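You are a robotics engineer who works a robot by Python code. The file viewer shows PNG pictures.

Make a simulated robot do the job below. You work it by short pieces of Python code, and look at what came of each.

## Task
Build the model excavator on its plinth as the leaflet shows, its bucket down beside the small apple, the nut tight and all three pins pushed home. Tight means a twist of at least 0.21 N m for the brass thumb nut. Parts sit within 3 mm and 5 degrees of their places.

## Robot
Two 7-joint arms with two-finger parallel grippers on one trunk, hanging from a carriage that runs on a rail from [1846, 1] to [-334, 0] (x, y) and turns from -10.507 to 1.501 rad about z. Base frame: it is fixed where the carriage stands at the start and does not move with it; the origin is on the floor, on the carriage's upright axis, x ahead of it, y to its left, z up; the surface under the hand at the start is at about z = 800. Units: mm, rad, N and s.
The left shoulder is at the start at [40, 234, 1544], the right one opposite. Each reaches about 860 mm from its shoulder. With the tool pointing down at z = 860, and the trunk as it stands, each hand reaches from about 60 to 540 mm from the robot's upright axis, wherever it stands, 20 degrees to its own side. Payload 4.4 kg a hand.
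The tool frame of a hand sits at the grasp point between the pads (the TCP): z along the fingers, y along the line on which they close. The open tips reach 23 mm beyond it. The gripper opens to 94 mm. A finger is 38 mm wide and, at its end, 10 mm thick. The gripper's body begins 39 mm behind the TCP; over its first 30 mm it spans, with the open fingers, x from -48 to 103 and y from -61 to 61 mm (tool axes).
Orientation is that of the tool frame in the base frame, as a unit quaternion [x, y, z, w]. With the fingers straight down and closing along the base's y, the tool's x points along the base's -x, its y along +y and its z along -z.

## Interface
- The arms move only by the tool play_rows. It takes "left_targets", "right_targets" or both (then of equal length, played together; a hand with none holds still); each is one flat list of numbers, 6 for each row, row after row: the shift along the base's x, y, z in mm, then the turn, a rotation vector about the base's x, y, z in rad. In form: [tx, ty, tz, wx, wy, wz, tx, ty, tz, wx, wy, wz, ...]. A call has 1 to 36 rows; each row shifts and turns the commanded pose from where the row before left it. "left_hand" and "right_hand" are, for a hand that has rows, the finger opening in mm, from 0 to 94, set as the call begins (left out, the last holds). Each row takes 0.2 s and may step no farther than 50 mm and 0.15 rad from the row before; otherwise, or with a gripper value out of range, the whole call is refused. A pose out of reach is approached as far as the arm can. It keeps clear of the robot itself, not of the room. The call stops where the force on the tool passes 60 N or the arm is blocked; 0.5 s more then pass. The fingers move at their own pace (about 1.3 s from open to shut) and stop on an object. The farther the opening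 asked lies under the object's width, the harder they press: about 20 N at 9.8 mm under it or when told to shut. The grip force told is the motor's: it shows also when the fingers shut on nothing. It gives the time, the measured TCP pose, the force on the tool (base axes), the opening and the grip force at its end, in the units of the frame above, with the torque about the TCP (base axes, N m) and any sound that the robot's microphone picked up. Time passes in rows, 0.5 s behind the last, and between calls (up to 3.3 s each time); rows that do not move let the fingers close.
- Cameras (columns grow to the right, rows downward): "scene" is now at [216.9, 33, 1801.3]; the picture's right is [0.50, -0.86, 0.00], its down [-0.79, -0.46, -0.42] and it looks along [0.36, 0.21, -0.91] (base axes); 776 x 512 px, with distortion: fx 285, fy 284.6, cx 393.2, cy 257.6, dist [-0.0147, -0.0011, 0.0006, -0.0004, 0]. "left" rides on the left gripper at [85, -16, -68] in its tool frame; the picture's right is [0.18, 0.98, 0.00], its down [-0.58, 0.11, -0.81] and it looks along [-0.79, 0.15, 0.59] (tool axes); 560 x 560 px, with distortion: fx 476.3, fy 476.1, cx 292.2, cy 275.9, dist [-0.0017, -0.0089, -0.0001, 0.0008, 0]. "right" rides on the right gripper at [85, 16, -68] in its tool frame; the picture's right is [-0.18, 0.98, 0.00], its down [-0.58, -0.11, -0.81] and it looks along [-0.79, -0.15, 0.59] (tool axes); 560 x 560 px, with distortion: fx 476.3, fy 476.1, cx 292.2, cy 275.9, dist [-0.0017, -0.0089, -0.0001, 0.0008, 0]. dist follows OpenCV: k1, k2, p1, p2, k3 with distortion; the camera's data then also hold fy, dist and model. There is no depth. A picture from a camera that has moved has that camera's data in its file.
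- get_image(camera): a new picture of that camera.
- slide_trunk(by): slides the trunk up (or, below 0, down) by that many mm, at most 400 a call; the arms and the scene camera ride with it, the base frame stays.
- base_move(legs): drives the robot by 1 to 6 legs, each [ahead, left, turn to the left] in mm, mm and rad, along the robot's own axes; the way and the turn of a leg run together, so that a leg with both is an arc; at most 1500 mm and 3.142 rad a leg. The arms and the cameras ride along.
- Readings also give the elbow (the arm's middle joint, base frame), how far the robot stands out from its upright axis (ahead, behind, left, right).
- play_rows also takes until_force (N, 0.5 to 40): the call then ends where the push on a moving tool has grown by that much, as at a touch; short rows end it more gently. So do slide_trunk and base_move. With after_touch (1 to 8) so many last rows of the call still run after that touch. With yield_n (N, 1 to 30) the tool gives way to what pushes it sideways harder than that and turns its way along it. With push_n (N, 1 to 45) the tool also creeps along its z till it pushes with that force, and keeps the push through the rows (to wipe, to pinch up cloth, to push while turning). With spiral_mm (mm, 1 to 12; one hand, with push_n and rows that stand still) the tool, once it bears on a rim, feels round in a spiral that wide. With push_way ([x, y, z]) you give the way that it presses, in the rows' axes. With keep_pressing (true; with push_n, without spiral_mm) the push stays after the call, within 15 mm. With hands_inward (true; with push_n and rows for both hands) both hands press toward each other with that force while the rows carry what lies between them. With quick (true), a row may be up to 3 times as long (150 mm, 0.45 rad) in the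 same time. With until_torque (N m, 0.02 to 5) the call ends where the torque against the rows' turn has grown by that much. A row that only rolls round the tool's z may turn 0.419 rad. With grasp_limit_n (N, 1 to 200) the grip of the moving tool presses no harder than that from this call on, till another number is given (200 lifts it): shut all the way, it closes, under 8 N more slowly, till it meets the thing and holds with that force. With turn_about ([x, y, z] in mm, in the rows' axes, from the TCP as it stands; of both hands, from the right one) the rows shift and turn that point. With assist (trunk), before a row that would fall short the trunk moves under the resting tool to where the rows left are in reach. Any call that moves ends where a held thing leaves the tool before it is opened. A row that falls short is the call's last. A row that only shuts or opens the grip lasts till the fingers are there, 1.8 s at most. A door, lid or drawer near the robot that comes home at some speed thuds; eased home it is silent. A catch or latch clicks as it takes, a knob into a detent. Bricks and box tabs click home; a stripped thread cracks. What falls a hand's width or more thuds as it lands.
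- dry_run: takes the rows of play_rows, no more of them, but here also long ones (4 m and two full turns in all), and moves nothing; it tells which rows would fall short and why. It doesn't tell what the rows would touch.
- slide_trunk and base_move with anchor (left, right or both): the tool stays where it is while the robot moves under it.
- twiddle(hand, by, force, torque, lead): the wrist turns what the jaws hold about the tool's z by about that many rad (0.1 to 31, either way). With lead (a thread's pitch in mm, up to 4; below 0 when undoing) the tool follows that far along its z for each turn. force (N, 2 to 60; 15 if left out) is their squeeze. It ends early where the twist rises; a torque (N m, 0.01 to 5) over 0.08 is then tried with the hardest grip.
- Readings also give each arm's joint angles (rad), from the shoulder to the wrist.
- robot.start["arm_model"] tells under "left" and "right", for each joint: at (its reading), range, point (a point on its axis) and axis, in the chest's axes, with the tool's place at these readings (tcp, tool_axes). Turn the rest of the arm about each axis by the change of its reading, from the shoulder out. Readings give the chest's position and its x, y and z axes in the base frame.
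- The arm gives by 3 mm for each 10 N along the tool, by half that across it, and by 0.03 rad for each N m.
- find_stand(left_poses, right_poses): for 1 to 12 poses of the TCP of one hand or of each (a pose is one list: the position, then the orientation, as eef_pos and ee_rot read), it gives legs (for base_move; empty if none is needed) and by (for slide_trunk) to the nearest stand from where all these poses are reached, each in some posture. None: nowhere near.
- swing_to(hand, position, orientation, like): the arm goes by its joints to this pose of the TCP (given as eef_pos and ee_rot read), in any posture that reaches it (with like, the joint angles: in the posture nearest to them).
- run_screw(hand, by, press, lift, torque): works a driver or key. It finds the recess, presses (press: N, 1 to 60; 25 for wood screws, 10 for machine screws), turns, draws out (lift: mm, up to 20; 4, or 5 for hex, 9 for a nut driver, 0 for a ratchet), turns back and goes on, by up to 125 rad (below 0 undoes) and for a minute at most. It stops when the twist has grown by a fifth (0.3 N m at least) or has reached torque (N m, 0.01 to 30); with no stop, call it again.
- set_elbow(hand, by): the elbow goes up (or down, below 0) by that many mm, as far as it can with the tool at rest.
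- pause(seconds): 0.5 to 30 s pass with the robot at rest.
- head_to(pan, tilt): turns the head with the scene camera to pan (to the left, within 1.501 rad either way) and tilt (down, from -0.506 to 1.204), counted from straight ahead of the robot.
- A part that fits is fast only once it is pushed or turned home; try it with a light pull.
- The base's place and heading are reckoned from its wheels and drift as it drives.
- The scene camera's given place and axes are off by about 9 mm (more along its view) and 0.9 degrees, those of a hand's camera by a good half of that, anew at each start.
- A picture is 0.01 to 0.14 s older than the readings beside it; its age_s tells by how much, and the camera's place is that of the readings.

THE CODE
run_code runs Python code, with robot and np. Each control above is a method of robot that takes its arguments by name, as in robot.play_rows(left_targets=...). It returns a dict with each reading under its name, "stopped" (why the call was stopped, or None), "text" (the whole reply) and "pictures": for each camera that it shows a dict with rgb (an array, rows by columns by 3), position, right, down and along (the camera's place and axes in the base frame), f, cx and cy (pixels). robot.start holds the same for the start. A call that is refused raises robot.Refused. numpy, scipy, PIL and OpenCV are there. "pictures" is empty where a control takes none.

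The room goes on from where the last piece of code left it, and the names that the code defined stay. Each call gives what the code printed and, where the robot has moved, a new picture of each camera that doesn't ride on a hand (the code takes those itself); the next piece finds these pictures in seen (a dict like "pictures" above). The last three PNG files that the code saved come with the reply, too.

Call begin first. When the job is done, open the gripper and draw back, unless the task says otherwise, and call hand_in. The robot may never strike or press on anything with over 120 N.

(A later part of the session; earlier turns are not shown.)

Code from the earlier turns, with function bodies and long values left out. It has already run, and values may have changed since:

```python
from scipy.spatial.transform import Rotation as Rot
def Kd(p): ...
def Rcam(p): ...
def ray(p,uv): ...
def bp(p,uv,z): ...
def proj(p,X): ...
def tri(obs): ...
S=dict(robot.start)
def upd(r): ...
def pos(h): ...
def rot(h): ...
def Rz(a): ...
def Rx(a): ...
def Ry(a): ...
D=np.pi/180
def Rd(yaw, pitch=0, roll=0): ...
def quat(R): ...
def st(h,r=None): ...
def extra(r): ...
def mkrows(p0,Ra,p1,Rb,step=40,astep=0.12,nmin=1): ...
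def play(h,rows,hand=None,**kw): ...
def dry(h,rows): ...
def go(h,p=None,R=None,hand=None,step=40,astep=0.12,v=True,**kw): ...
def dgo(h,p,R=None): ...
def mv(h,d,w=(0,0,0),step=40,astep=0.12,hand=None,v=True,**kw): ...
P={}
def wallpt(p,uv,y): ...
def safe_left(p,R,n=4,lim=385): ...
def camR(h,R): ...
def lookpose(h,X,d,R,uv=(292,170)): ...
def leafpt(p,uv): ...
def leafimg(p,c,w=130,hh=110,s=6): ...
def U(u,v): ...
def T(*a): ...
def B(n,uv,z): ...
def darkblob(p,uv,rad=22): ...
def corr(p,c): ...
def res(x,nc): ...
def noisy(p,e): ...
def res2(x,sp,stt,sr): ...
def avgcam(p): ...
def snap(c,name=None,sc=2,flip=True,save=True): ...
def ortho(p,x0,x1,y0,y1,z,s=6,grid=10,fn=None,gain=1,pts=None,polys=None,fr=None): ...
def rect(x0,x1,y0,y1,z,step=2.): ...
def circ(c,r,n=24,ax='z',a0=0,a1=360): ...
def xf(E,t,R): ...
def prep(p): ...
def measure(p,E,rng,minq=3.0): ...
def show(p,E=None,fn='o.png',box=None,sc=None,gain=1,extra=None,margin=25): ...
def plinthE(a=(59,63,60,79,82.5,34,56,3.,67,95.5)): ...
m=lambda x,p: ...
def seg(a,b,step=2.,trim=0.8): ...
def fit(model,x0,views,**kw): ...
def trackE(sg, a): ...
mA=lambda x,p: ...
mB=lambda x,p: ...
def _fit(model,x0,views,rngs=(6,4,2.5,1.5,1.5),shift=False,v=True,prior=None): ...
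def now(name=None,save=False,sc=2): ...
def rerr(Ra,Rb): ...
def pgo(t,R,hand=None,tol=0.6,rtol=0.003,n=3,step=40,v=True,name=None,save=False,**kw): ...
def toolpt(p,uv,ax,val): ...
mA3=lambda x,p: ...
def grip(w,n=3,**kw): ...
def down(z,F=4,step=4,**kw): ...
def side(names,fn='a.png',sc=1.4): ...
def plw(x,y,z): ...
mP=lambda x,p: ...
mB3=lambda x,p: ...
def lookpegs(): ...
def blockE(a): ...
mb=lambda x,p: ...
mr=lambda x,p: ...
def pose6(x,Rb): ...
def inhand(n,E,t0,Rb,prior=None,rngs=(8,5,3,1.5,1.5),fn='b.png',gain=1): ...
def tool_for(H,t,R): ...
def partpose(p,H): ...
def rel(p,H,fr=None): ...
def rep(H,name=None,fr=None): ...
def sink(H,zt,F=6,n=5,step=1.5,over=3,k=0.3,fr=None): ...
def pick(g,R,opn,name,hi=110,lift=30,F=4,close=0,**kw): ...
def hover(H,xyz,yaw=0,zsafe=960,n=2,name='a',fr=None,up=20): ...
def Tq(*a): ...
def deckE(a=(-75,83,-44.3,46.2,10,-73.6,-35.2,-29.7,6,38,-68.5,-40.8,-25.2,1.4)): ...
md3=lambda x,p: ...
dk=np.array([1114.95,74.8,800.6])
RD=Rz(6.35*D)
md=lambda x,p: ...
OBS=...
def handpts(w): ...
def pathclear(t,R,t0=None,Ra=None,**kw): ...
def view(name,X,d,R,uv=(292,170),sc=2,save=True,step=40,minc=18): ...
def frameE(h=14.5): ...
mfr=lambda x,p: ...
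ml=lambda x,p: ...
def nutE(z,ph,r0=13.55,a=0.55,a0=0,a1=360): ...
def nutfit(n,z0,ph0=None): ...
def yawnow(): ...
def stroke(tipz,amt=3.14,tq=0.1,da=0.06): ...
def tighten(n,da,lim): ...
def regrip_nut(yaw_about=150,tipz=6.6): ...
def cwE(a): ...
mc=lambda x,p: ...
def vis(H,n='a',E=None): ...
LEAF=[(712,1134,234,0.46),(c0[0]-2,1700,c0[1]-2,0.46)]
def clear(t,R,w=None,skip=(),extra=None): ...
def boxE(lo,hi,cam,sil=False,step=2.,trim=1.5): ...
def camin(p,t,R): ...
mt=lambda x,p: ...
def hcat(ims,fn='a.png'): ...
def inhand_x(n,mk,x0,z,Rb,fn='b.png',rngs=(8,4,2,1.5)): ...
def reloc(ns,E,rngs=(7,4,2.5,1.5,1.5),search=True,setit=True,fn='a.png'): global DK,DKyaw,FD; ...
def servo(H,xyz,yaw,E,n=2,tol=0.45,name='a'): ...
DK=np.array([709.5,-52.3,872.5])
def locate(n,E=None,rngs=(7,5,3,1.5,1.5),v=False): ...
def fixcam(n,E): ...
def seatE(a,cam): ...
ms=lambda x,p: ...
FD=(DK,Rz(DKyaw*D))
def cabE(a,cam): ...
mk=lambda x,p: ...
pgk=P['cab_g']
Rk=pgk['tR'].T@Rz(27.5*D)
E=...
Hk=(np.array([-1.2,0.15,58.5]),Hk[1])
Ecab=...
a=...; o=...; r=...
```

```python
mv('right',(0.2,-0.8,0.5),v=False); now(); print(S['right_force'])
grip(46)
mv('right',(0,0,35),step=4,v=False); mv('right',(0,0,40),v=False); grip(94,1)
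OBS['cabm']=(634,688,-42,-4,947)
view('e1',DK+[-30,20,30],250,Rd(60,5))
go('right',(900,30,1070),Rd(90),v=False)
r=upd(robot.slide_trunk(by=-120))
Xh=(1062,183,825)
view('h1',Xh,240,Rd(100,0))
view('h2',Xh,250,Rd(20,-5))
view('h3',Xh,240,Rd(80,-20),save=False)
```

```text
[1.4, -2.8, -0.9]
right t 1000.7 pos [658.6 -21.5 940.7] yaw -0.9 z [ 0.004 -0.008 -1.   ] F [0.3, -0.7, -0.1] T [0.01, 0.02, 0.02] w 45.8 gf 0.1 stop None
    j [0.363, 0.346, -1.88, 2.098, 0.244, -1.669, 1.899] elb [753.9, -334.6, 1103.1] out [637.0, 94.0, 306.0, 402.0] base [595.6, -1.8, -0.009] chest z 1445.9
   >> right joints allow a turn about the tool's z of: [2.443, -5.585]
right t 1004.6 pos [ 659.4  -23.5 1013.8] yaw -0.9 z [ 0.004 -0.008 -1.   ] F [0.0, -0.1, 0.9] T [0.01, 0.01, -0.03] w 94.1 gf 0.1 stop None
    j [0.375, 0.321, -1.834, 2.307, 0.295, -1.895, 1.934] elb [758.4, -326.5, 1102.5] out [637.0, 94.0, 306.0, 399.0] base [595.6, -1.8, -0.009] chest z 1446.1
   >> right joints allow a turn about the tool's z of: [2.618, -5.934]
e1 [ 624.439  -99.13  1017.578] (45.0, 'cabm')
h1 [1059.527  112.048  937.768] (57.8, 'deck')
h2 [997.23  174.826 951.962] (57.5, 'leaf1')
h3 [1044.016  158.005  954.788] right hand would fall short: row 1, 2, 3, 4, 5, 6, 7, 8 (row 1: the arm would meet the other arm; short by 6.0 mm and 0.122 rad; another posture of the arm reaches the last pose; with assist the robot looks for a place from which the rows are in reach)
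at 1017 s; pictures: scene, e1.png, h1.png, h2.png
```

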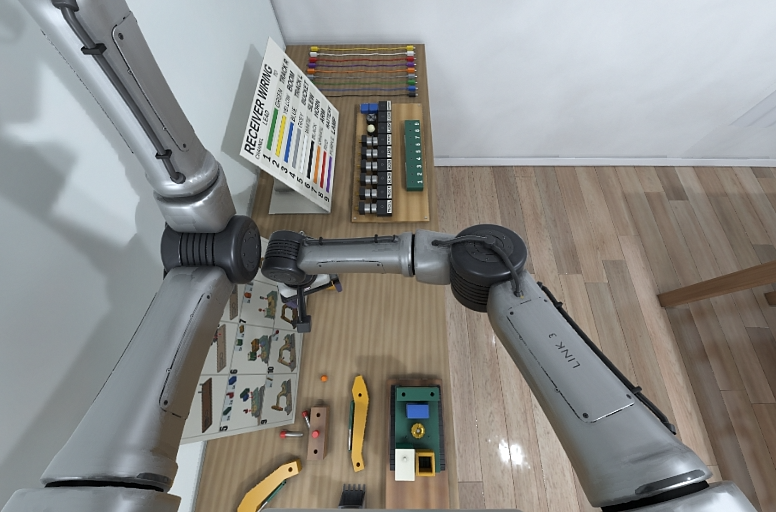

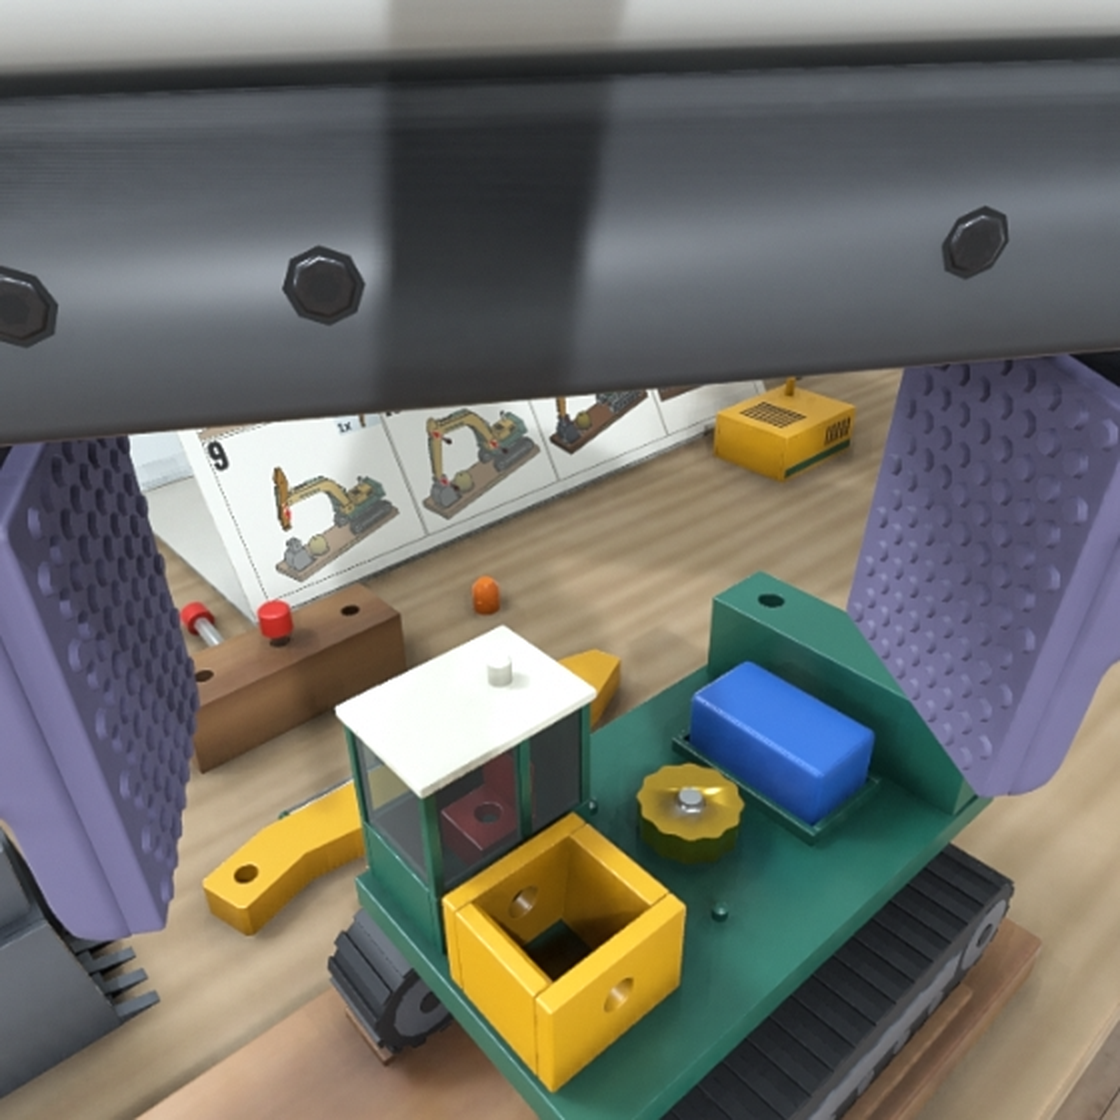

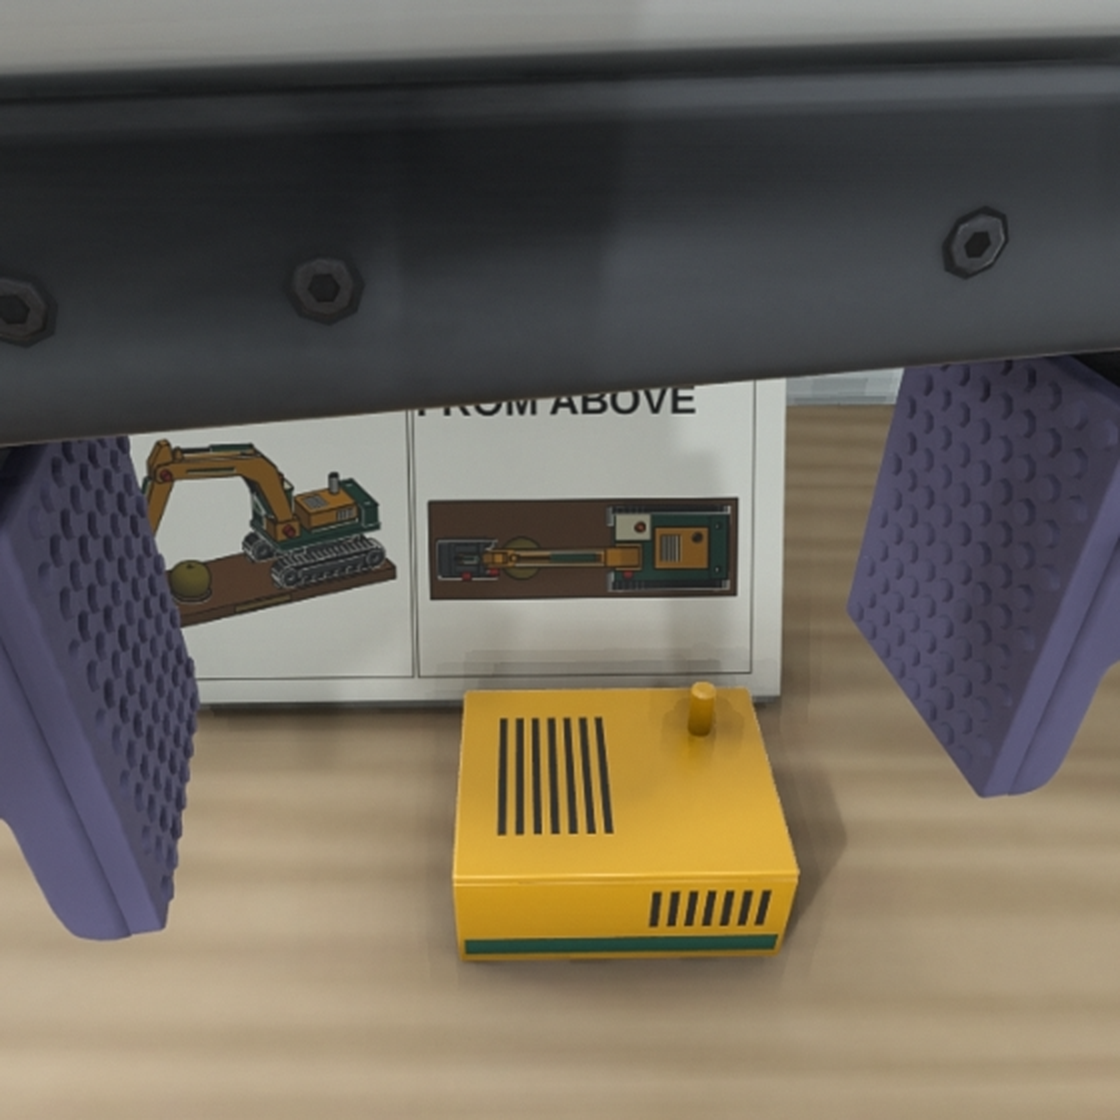

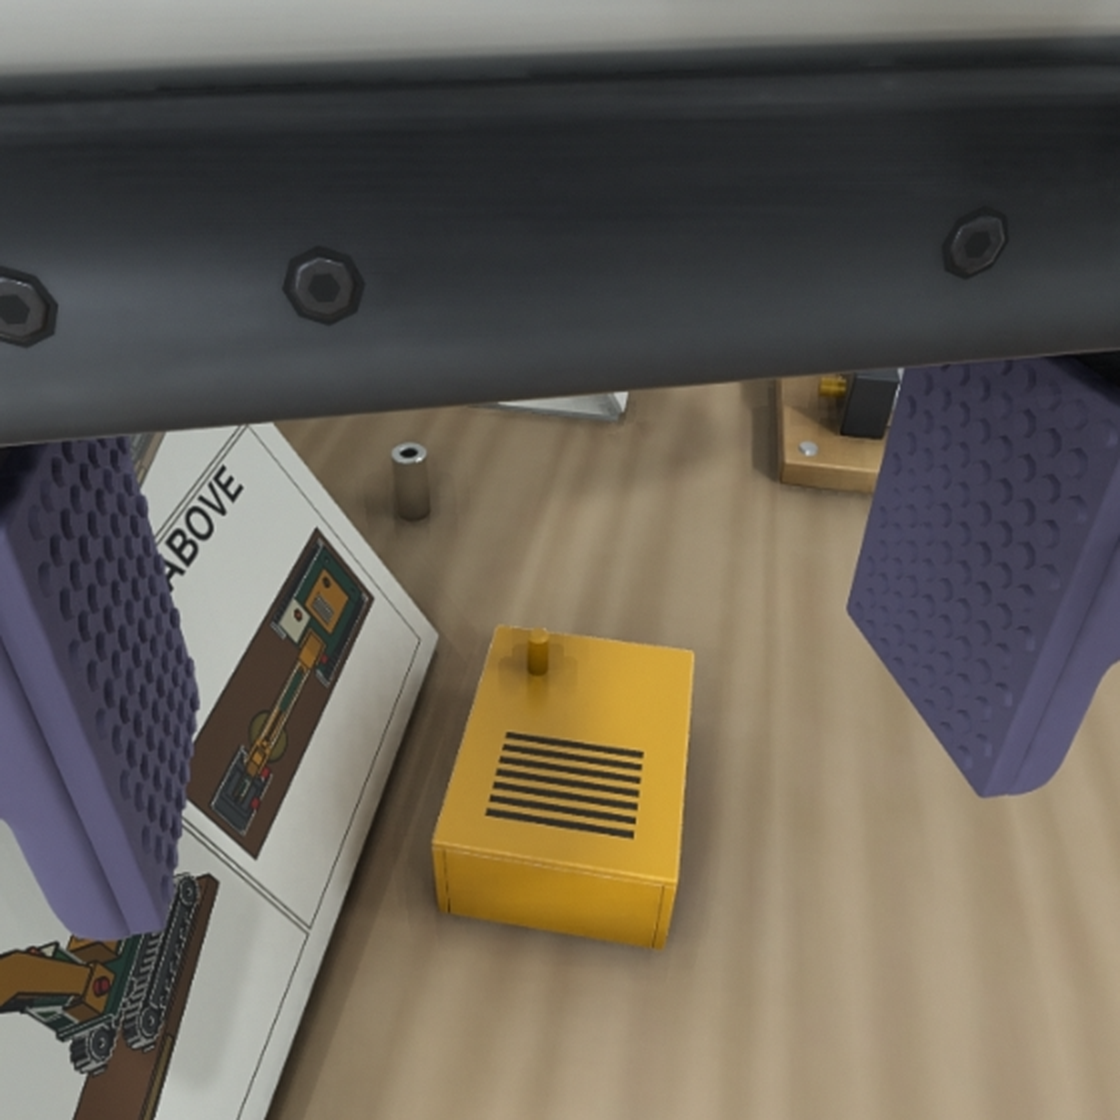

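```python
q=[T('h1',(453,877),'h2',(679,877)),T('h1',(464,692),'h2',(432,842)),T('h1',(749,689),'h2',(497,628)),T('h1',(799,871),'h2',(694,652))]
pg=T('h1',(703,689),'h2',(540,633))
c=np.mean(q,0); d=q[2]+q[3]-q[0]-q[1]; yh=np.degrees(np.arctan2(d[1],d[0])); t0=np.r_[c[:2],800.6]; R_0=Rz(yh*D)
print(yh,[(R_0.T@(x-t0)).round(1) for x in q+[pg]])
mh=lambda x,p: xf(boxE((-x[3],-x[4],0),(x[3],x[4],x[5]),camin(p,t0,R_0),True),np.r_[x[:2],800.6],Rz(x[2]*D))
xh=fit(mh,[c[0],c[1],yh,38,29,c[2]-800.6],['h1','h2'],shift=True,rngs=(4,3,1.5,1.5))
hcat([show(n,mh(xh,P[n]),None,sc=4,margin=10) for n in('h1','h2')],'a.png')
print(Rz(xh[2]*D).T@(pg-np.r_[xh[:2],800.6]))
print(T('f1',(0,0),'f1',(1,1)) if 0 else '')
ims=[ortho(n,-25,0,y0,y0+20,14.5,12,5,None,1.5,fr=(dk,RD)) for y0 in(13,-33) for n in('d1','d2','d4')]
hcat(ims[:3]+ims[3:5],'b.png')
```

```text
[1038.644  151.272  833.318] [1.2, 1.1]
[1038.185  209.18   832.08 ] [0.7, 0.8]
[1113.466  209.603  830.627] [0.7, 0.6]
[1112.956  151.831  831.87 ] [0.6, 0.4]
[1097.442  193.971  846.446] [0.3, 0.3]
0.3765324446744247 [array([-37.4, -29. ,  32.7]), array([-37.4,  29. ,  31.5]), array([37.8, 28.9, 30. ]), array([ 37. , -28.9,  31.3]), array([21.7, 13.4, 45.8])]
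fit [1076.051  181.374    0.018   37.917   29.125   29.862] n 319 inl 0.91 med 0.16 ('shifts', [[0.34, -0.55, -0.19], [-0.34, 0.55, -0.37]])
[21.395 12.59  45.846]
at 1017 s; pictures: a.png, b.png
```

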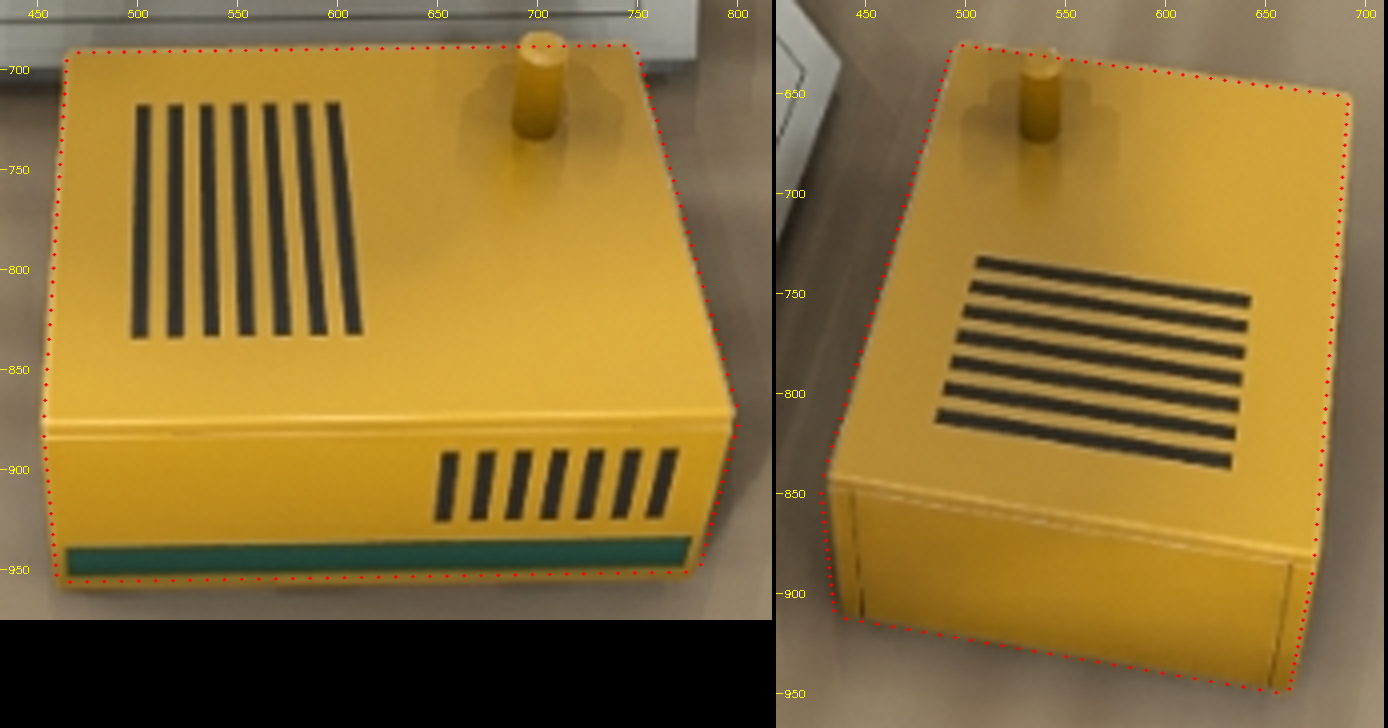

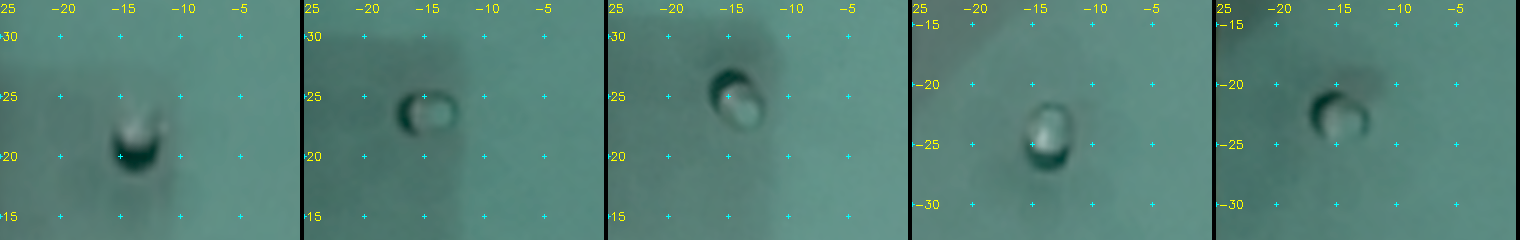

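```python
OBS['hood']=(1037,1115,151,212,848)
R=Rd(0); g=np.array([1076.0,181.2,836.3]); print(clear(g,R,67,skip=('hood','table')))
go('right',(1030,150,920),Rd(10),hand=67,v=False)
p=pick(g,R,67,'hood',hi=65,lift=25)
if p:
    pgk=P['hood_g']; Rk=pgk['tR'].T@Rz(0.1*D); t_=pgk['tR'].T@(np.array([1076.0,181.2,800.6])-pgk['tp']); print(t_)
    E=np.vstack([seg((-38,-27,0),(-38,27,0)),seg((-38,-29.1,0),(-38,-29.1,29)),seg((-38,29.1,0),(-38,29.1,29)),seg((38,-27,30),(38,27,30)),seg((-38,-29.1,30),(-20,-29.1,30)),seg((-38,29.1,30),(-20,29.1,30))])
    Hh=inhand('hood',E,t_*[1,0,1],Rk,prior=[.01,.1,1,2,2,2],rngs=(7,4,1.5,1.5))
```

```text
(13.2, 'leaf1')
  err [-1.59  1.37  1.65] [ 1.  -2.3 -1.9] mrad
  err [-1.02  0.37 -0.56] [ 1.4  1.4 -2.4] mrad
  err [-0.34 -0.84  0.15] [2.9 6.6 4.3] mrad
right t 1028.0 pos [1076.4  181.9  835.3] yaw -0.3 z [ 0.01   0.008 -1.   ] F [-1.3, 0.0, 0.8] T [0.02, -0.01, -0.02] w 57.6 gf 20.0 stop None
    j [0.97, -0.386, -1.688, 0.581, 1.14, -1.178, 1.082] elb [908.8, -66.4, 1130.7] out [637.0, 94.0, 306.0, 309.0] base [595.6, -1.8, -0.009] chest z 1325.1
   >> right joints allow a turn about the tool's z of: [1.92, -4.014]
at grip [ 0.323  0.148 -0.566]
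F [0.2, -0.5, -0.6] [-0.03, 0.0, 0.0] w 57.6
[ 0.641 -0.344 35.128]
fit [ 0.093  0.318 35.079 -0.2    0.059 -0.369] n 86 inl 0.76 med 0.31
at 1030 s; pictures: scene, b.png
```

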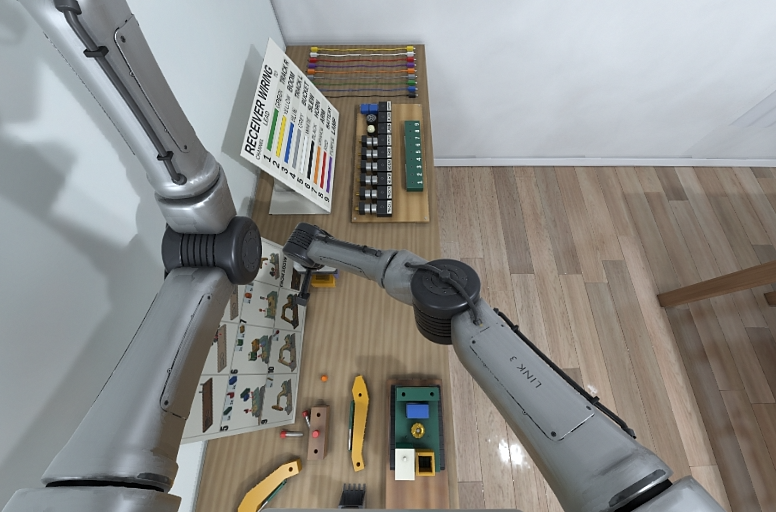

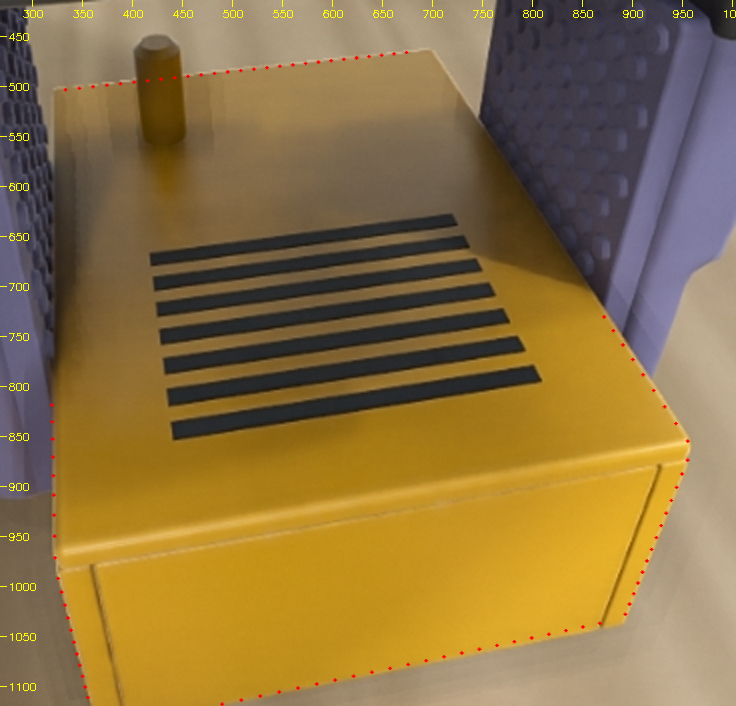

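```python
del OBS['hood']; Hh=(np.array([0.2,0.1,35.1]),Hh[1])
mv('right',(-15,-50,30),step=15,v=False)
go('right',(980,30,930),Rd(0),step=25,v=False)
r=upd(robot.slide_trunk(by=120))
p=hover(Hh,(18.4,0,78),fr=FD,zsafe=1020,n=1)
Eh=np.vstack([seg((-35,-44.7,10),(40,-44.7,10),2),seg((-20,46.8,10),(40,46.8,10),2),nutE(23,11),rect(-73.9,-35,-30.3,6.3,38.2)])
a,o=vis(Hh,'a',Eh); show('a',xf(Eh,o,FD[1]),'a.png',box=(0,330,1120,1120));
```

```text
err [ 0.88  0.11 -0.14] [ 3.5  2.4 -0.5] mrad
  err [ 0.92 -0.26 -0.47] [ 2.6 -6.1 -0.2] mrad
fit [708.248 -51.418 873.276] n 27 inl 0.89 med 0.14 
by sight [18.11 -0.57 77.84] [-0.16  0.35  0.02] cam shift [-0.93  0.84  0.58]
at 1044 s; pictures: scene, a.png
```

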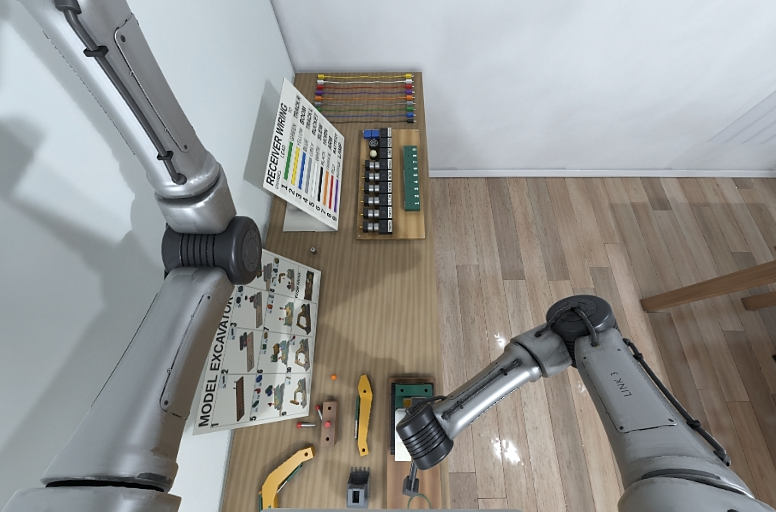

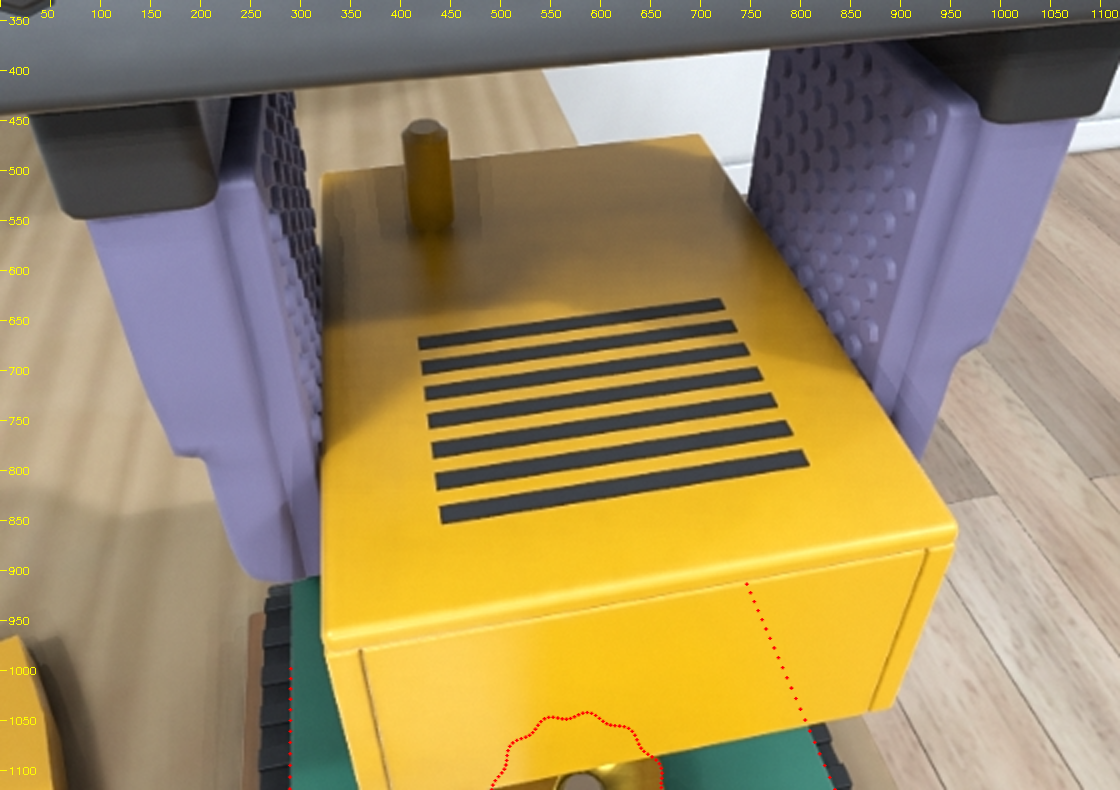

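```python
def stage(H,xyz,yaw=0,n=1,F=3):
    t,R=tool_for(H,FD[0]+FD[1]@np.array(xyz,float),FD[1]@Rz(yaw*D))
    p=now(); 
    if down(t[2],F=F,step=2)['stopped']: rep(H,'a',FD); return False
    es=[]
    for k in range(2):
        p=now(); es.append(t-p['tp'])
        if k==0: play('right',[[0,0,-0.8,0,0,0]]); t=t-[0,0,0.8]
    e=np.mean(es,0); print('mean err',e.round(2))
    if abs(e[:2]).max()>0.5: play('right',[[e[0],e[1],0,0,0,0]])
    rep(H,'a',FD); return True
if stage(Hh,(18.3,0,46)) and stage(Hh,(18.5,0,19)):
    show('a',xf(Eh,DK,FD[1]),'b.png',box=(0,330,1120,1120))
    p=sink(Hh,10,F=4,n=1,step=1.0,over=2,fr=FD)
show('a',xf(Eh,DK,FD[1]),'a.png',box=(0,330,1120,1120));
```

```text
mean err [0.84 0.76 0.26]
part [19.08  0.48 45.55] rot [-0.16  0.37  0.03] F [-0.1, 0.4, -0.1] T [0.02, -0.01, 0.02] w 57.6
mean err [-1.2  -0.79 -0.28]
part [16.65 -1.01 17.56] rot [-0.12  0.29  0.02] F [-1.2, -0.7, -0.4] T [-0.02, -0.01, 0.0] w 57.6
stopped part [17.36  0.11 15.9 ] rot [-0.11  0.36  0.08] F [0.1, 0.2, -0.3] T [0.02, -0.01, -0.03] w 57.6
at 1060 s; pictures: scene, b.png, a.png
```

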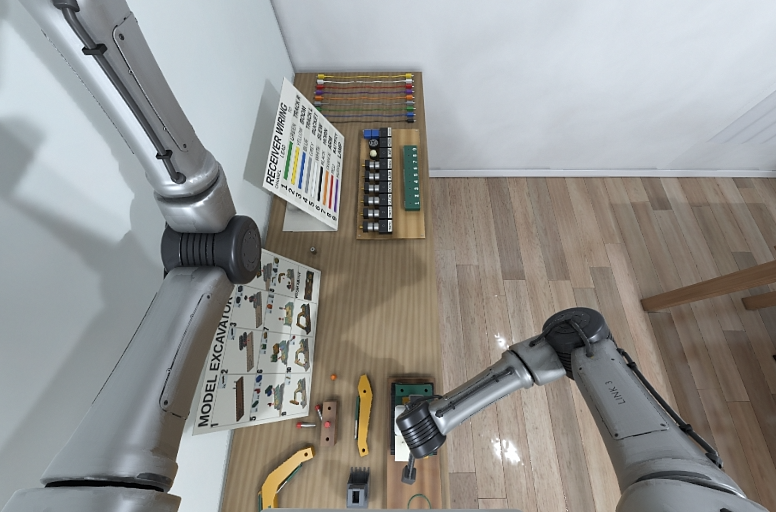

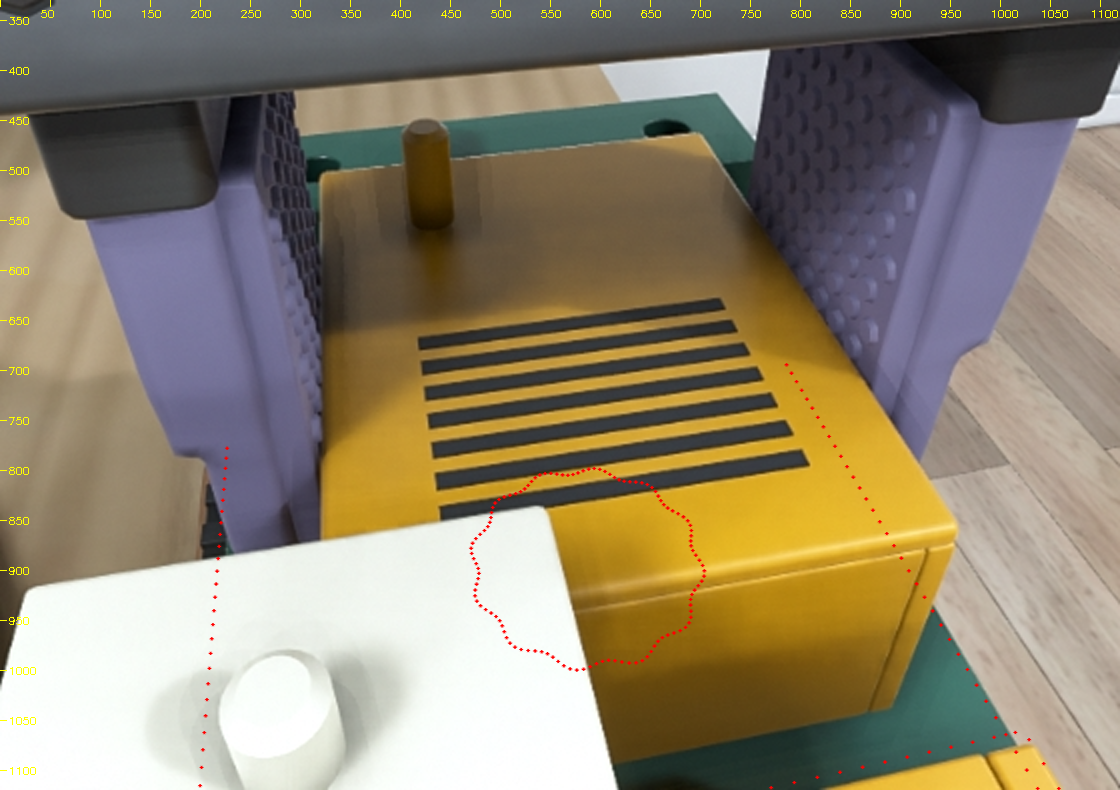

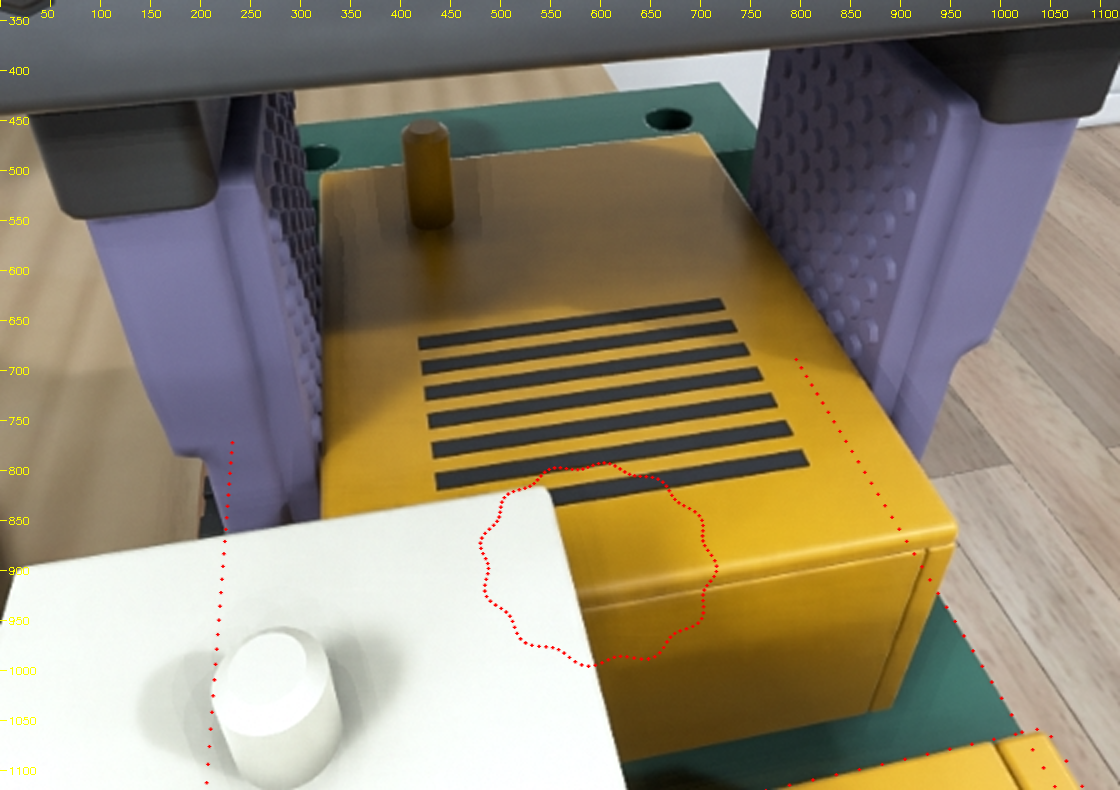

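```python
import inspect
print(OBS); print(LEAF)
p=rep(Hh,'a',FD); st('right')
show('a',None,'o.png',box=(0,0,1120,1120),sc=2)
```

```text
{'table': (-300, 2100, -135, 440, 801), 'plinth': (370, 806, -120, 17, 826), 'tracks': (622, 796, -112, 8, 856), 'deck': (632, 795, -99, -4, 917), 'socket': (633, 676, -84, -44, 912), 'exh': (1193, 1208, 253, 269, 831), 'beacon': (785, 812, 160, 185, 823), 'pinblock': (625, 750, 150, 200, 865), 'pins': (655, 735, 190, 275, 818), 'stick': (600, 812, 50, 105, 820), 'bucket': (495, 590, 55, 120, 880), 'apple': (380, 450, 45, 115, 860), 'boom': (375, 640, 205, 345, 830), 'recv': (1249, 1800, -130, 120, 817), 'gear': (-100, 320, -130, 380, 880), 'motors': (1265, 1800, -130, 100, 852), 'cabm': (634, 688, -42, -4, 947)}
[(712, 1134, 234, 0.46), (np.float64(1282.7388297931425), 1700, np.float64(188.2135293679276), 0.46)]
part [17.36  0.1  15.9 ] rot [-0.11  0.36  0.07] F [-0.2, -0.1, 0.0] T [0.02, 0.0, 0.03] w 57.6
right t 1060.6 pos [726.3 -51.8 923.4] yaw -1.6 z [ 0.002 -0.    -1.   ] F [-0.2, -0.1, 0.0] T [0.02, 0.0, 0.03] w 57.6 gf 19.6 stop None
    j [0.754, 0.337, -2.142, 2.068, 0.466, -1.398, 2.107] elb [864.7, -333.7, 1168.4] out [637.0, 94.0, 306.0, 407.0] base [595.6, -1.8, -0.009] chest z 1445.2
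at 1061 s; pictures: scene, o.png
```

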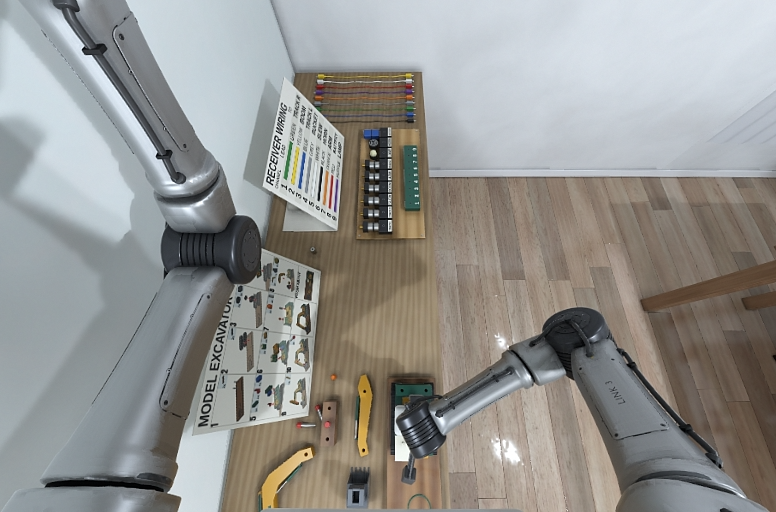

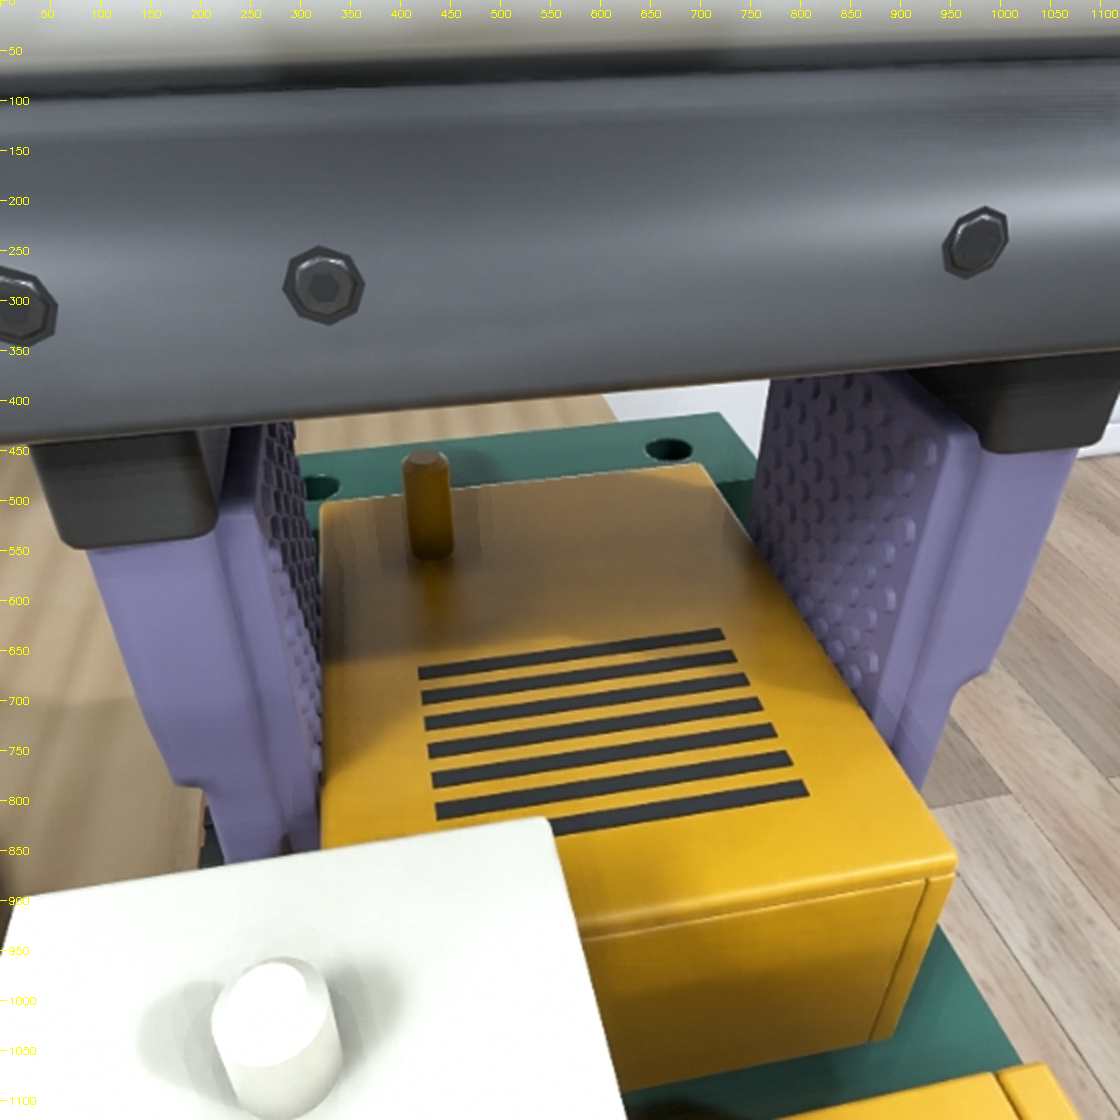

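```python
r=play('right',[[0,0,1.5,0,0,0],[1.4,-0.1,0,0,0,0]])
rep(Hh,'a',FD)
p=sink(Hh,10,F=4,n=2,step=1.2,over=2,fr=FD)
show('a',None,'o.png',box=(0,330,1120,1120),sc=2)
```

```text
part [19.08 -0.56 17.21] rot [-0.12  0.29 -0.1 ] F [0.1, -0.5, -0.7] T [0.0, -0.01, -0.01] w 57.6
stopped part [19.76  0.47 14.86] rot [-0.15  0.35  0.04] F [-0.2, 0.3, -0.4] T [0.01, 0.01, 0.02] w 57.6
stopped    >> heard: snap
part [18.99 -0.08 11.02] rot [0.21 0.   0.01] F [1.6, -1.2, -0.4] T [0.2, -0.15, 0.02] w 57.6
at 1067 s; pictures: scene, o.png
```

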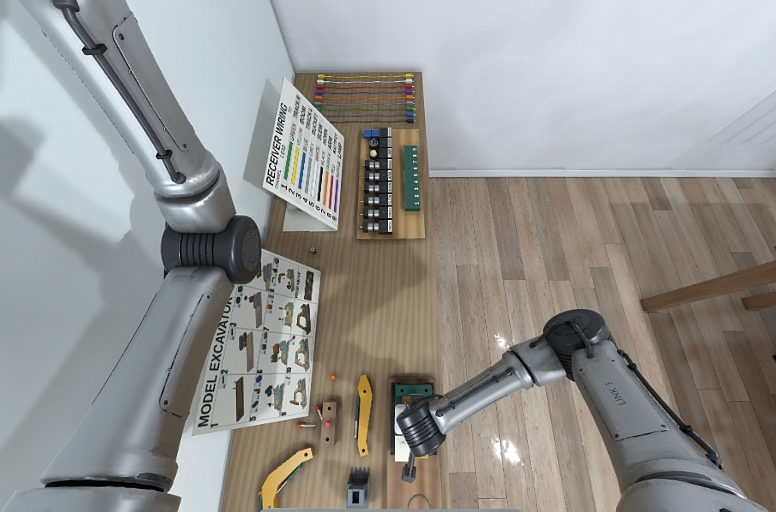

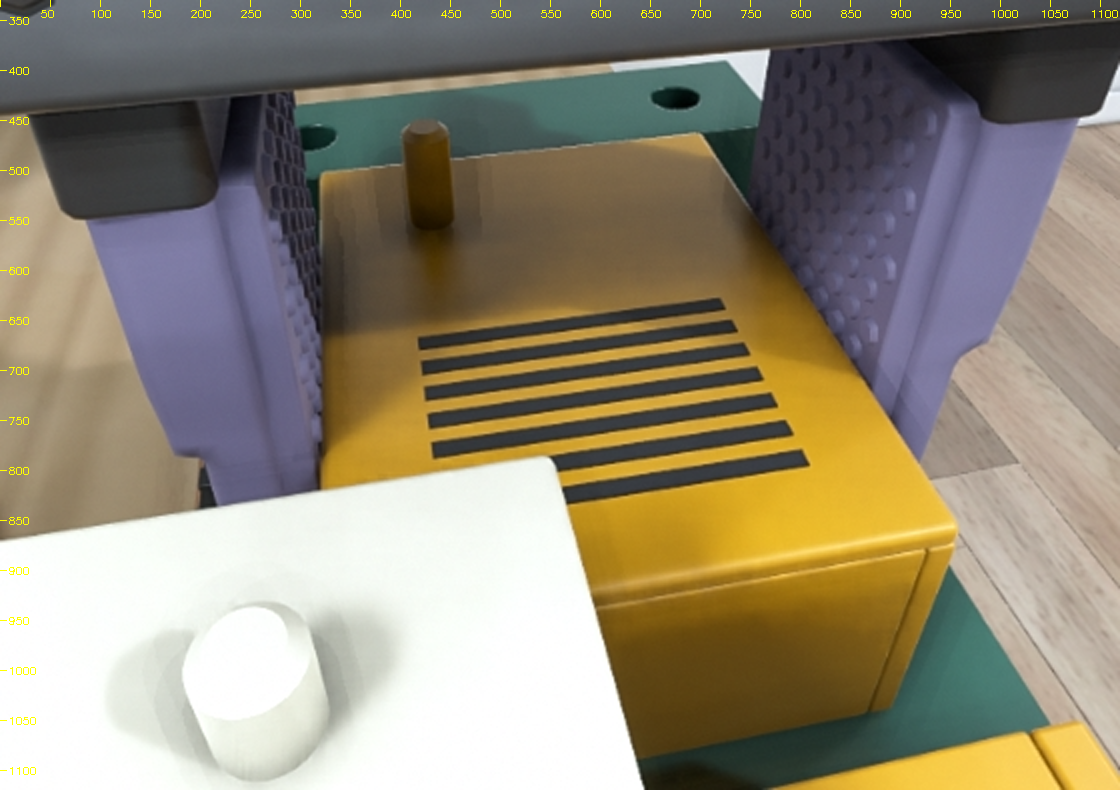

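```python
r=play('right',[[0,0,-0.8,0,0,0]]*4,until_force=7); extra(r); rep(Hh,'a',FD)
r=grip(68,n=5)
r=mv('right',(0,0,20),step=4,until_force=4,v=False)
r=mv('right',(0,0,60),step=15,v=False)
p=now('h1'); show('h1',None,'o.png',box=(0,330,1120,1120),sc=2)
```

```text
>> right joints allow a turn about the tool's z of: [2.618, -5.585]
part [18.93 -0.01 10.98] rot [0.22 0.06 0.04] F [0.8, -0.4, 6.6] T [0.16, -0.16, 0.03] w 57.6
right t 1070.2 pos [727.8 -52.7 918.3] yaw -1.5 z [ 0.008  0.004 -1.   ] F [0.1, 0.4, 0.2] T [0.01, 0.02, -0.04] w 67.6 gf 0.1 stop None
    j [0.745, 0.342, -2.136, 2.053, 0.456, -1.384, 2.094] elb [864.7, -339.0, 1169.1] out [637.0, 94.0, 306.0, 409.0] base [595.6, -1.8, -0.009] chest z 1445.2
   >> right joints allow a turn about the tool's z of: [2.618, -5.585]
at 1073 s; pictures: scene, o.png
```

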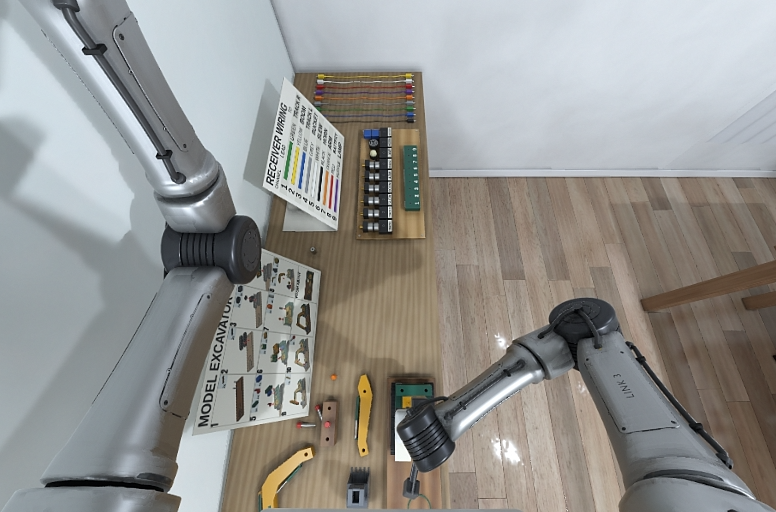

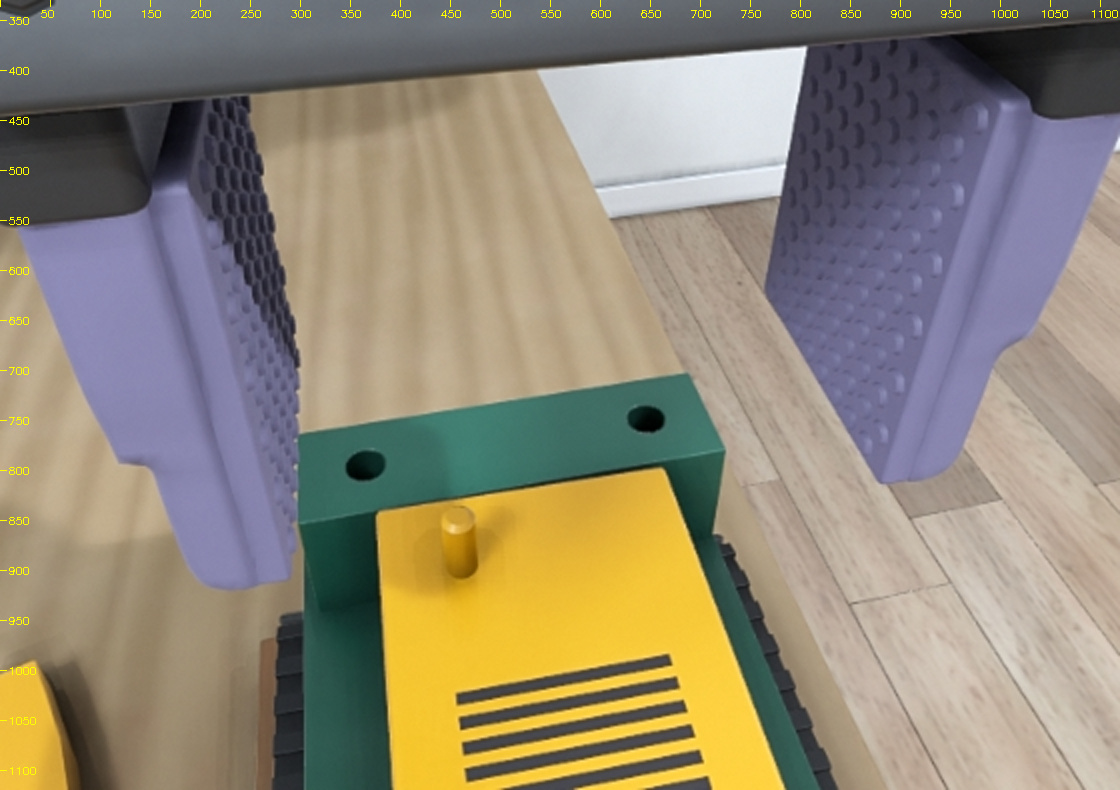

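```python
OBS['hoodm']=(688,768,-83,-22,914); OBS['hpeg']=(745,754,-44,-35,930)
C=FD[0]+FD[1]@np.array([0,5,40.])
view('m1',C,210,Rd(0,-10),save=False)
view('m2',C,190,Rd(60,0),save=False)
view('m3',C+[0,0,-10],190,Rd(90,20),save=False)
side(['m1','m2','m3'],'a.png',1.0)
for n in ['m2','m3']: show(n,None,n+'.png',box=(0,330,1120,1120),sc=2)
```

```text
m1 [ 676.655  -37.713 1009.867] (31.9, 'cabm')
m2 [683.536 -77.135 987.386] (18.0, 'cabm')
m3 [ 702.005 -108.637  960.04 ] too close (14.5, 'cabm')
Traceback (most recent call last):
  File "code119", line 7, in <module>
    side(['m1','m2','m3'],'a.png',1.0)
    ~~~~^^^^^^^^^^^^^^^^^^^^^^^^^^^^^^
  File "code38", line 3, in side
    im=np.hstack([P[n]['rgb'][::-1,::-1] for n in names]); Image.fromarray(cv2.resize(im,None,fx=sc,fy=sc,interpolation=cv2.INTER_CUBIC)).save(fn)
                  ~^^^
KeyError: 'm3'
at 1077 s; pictures: scene
```

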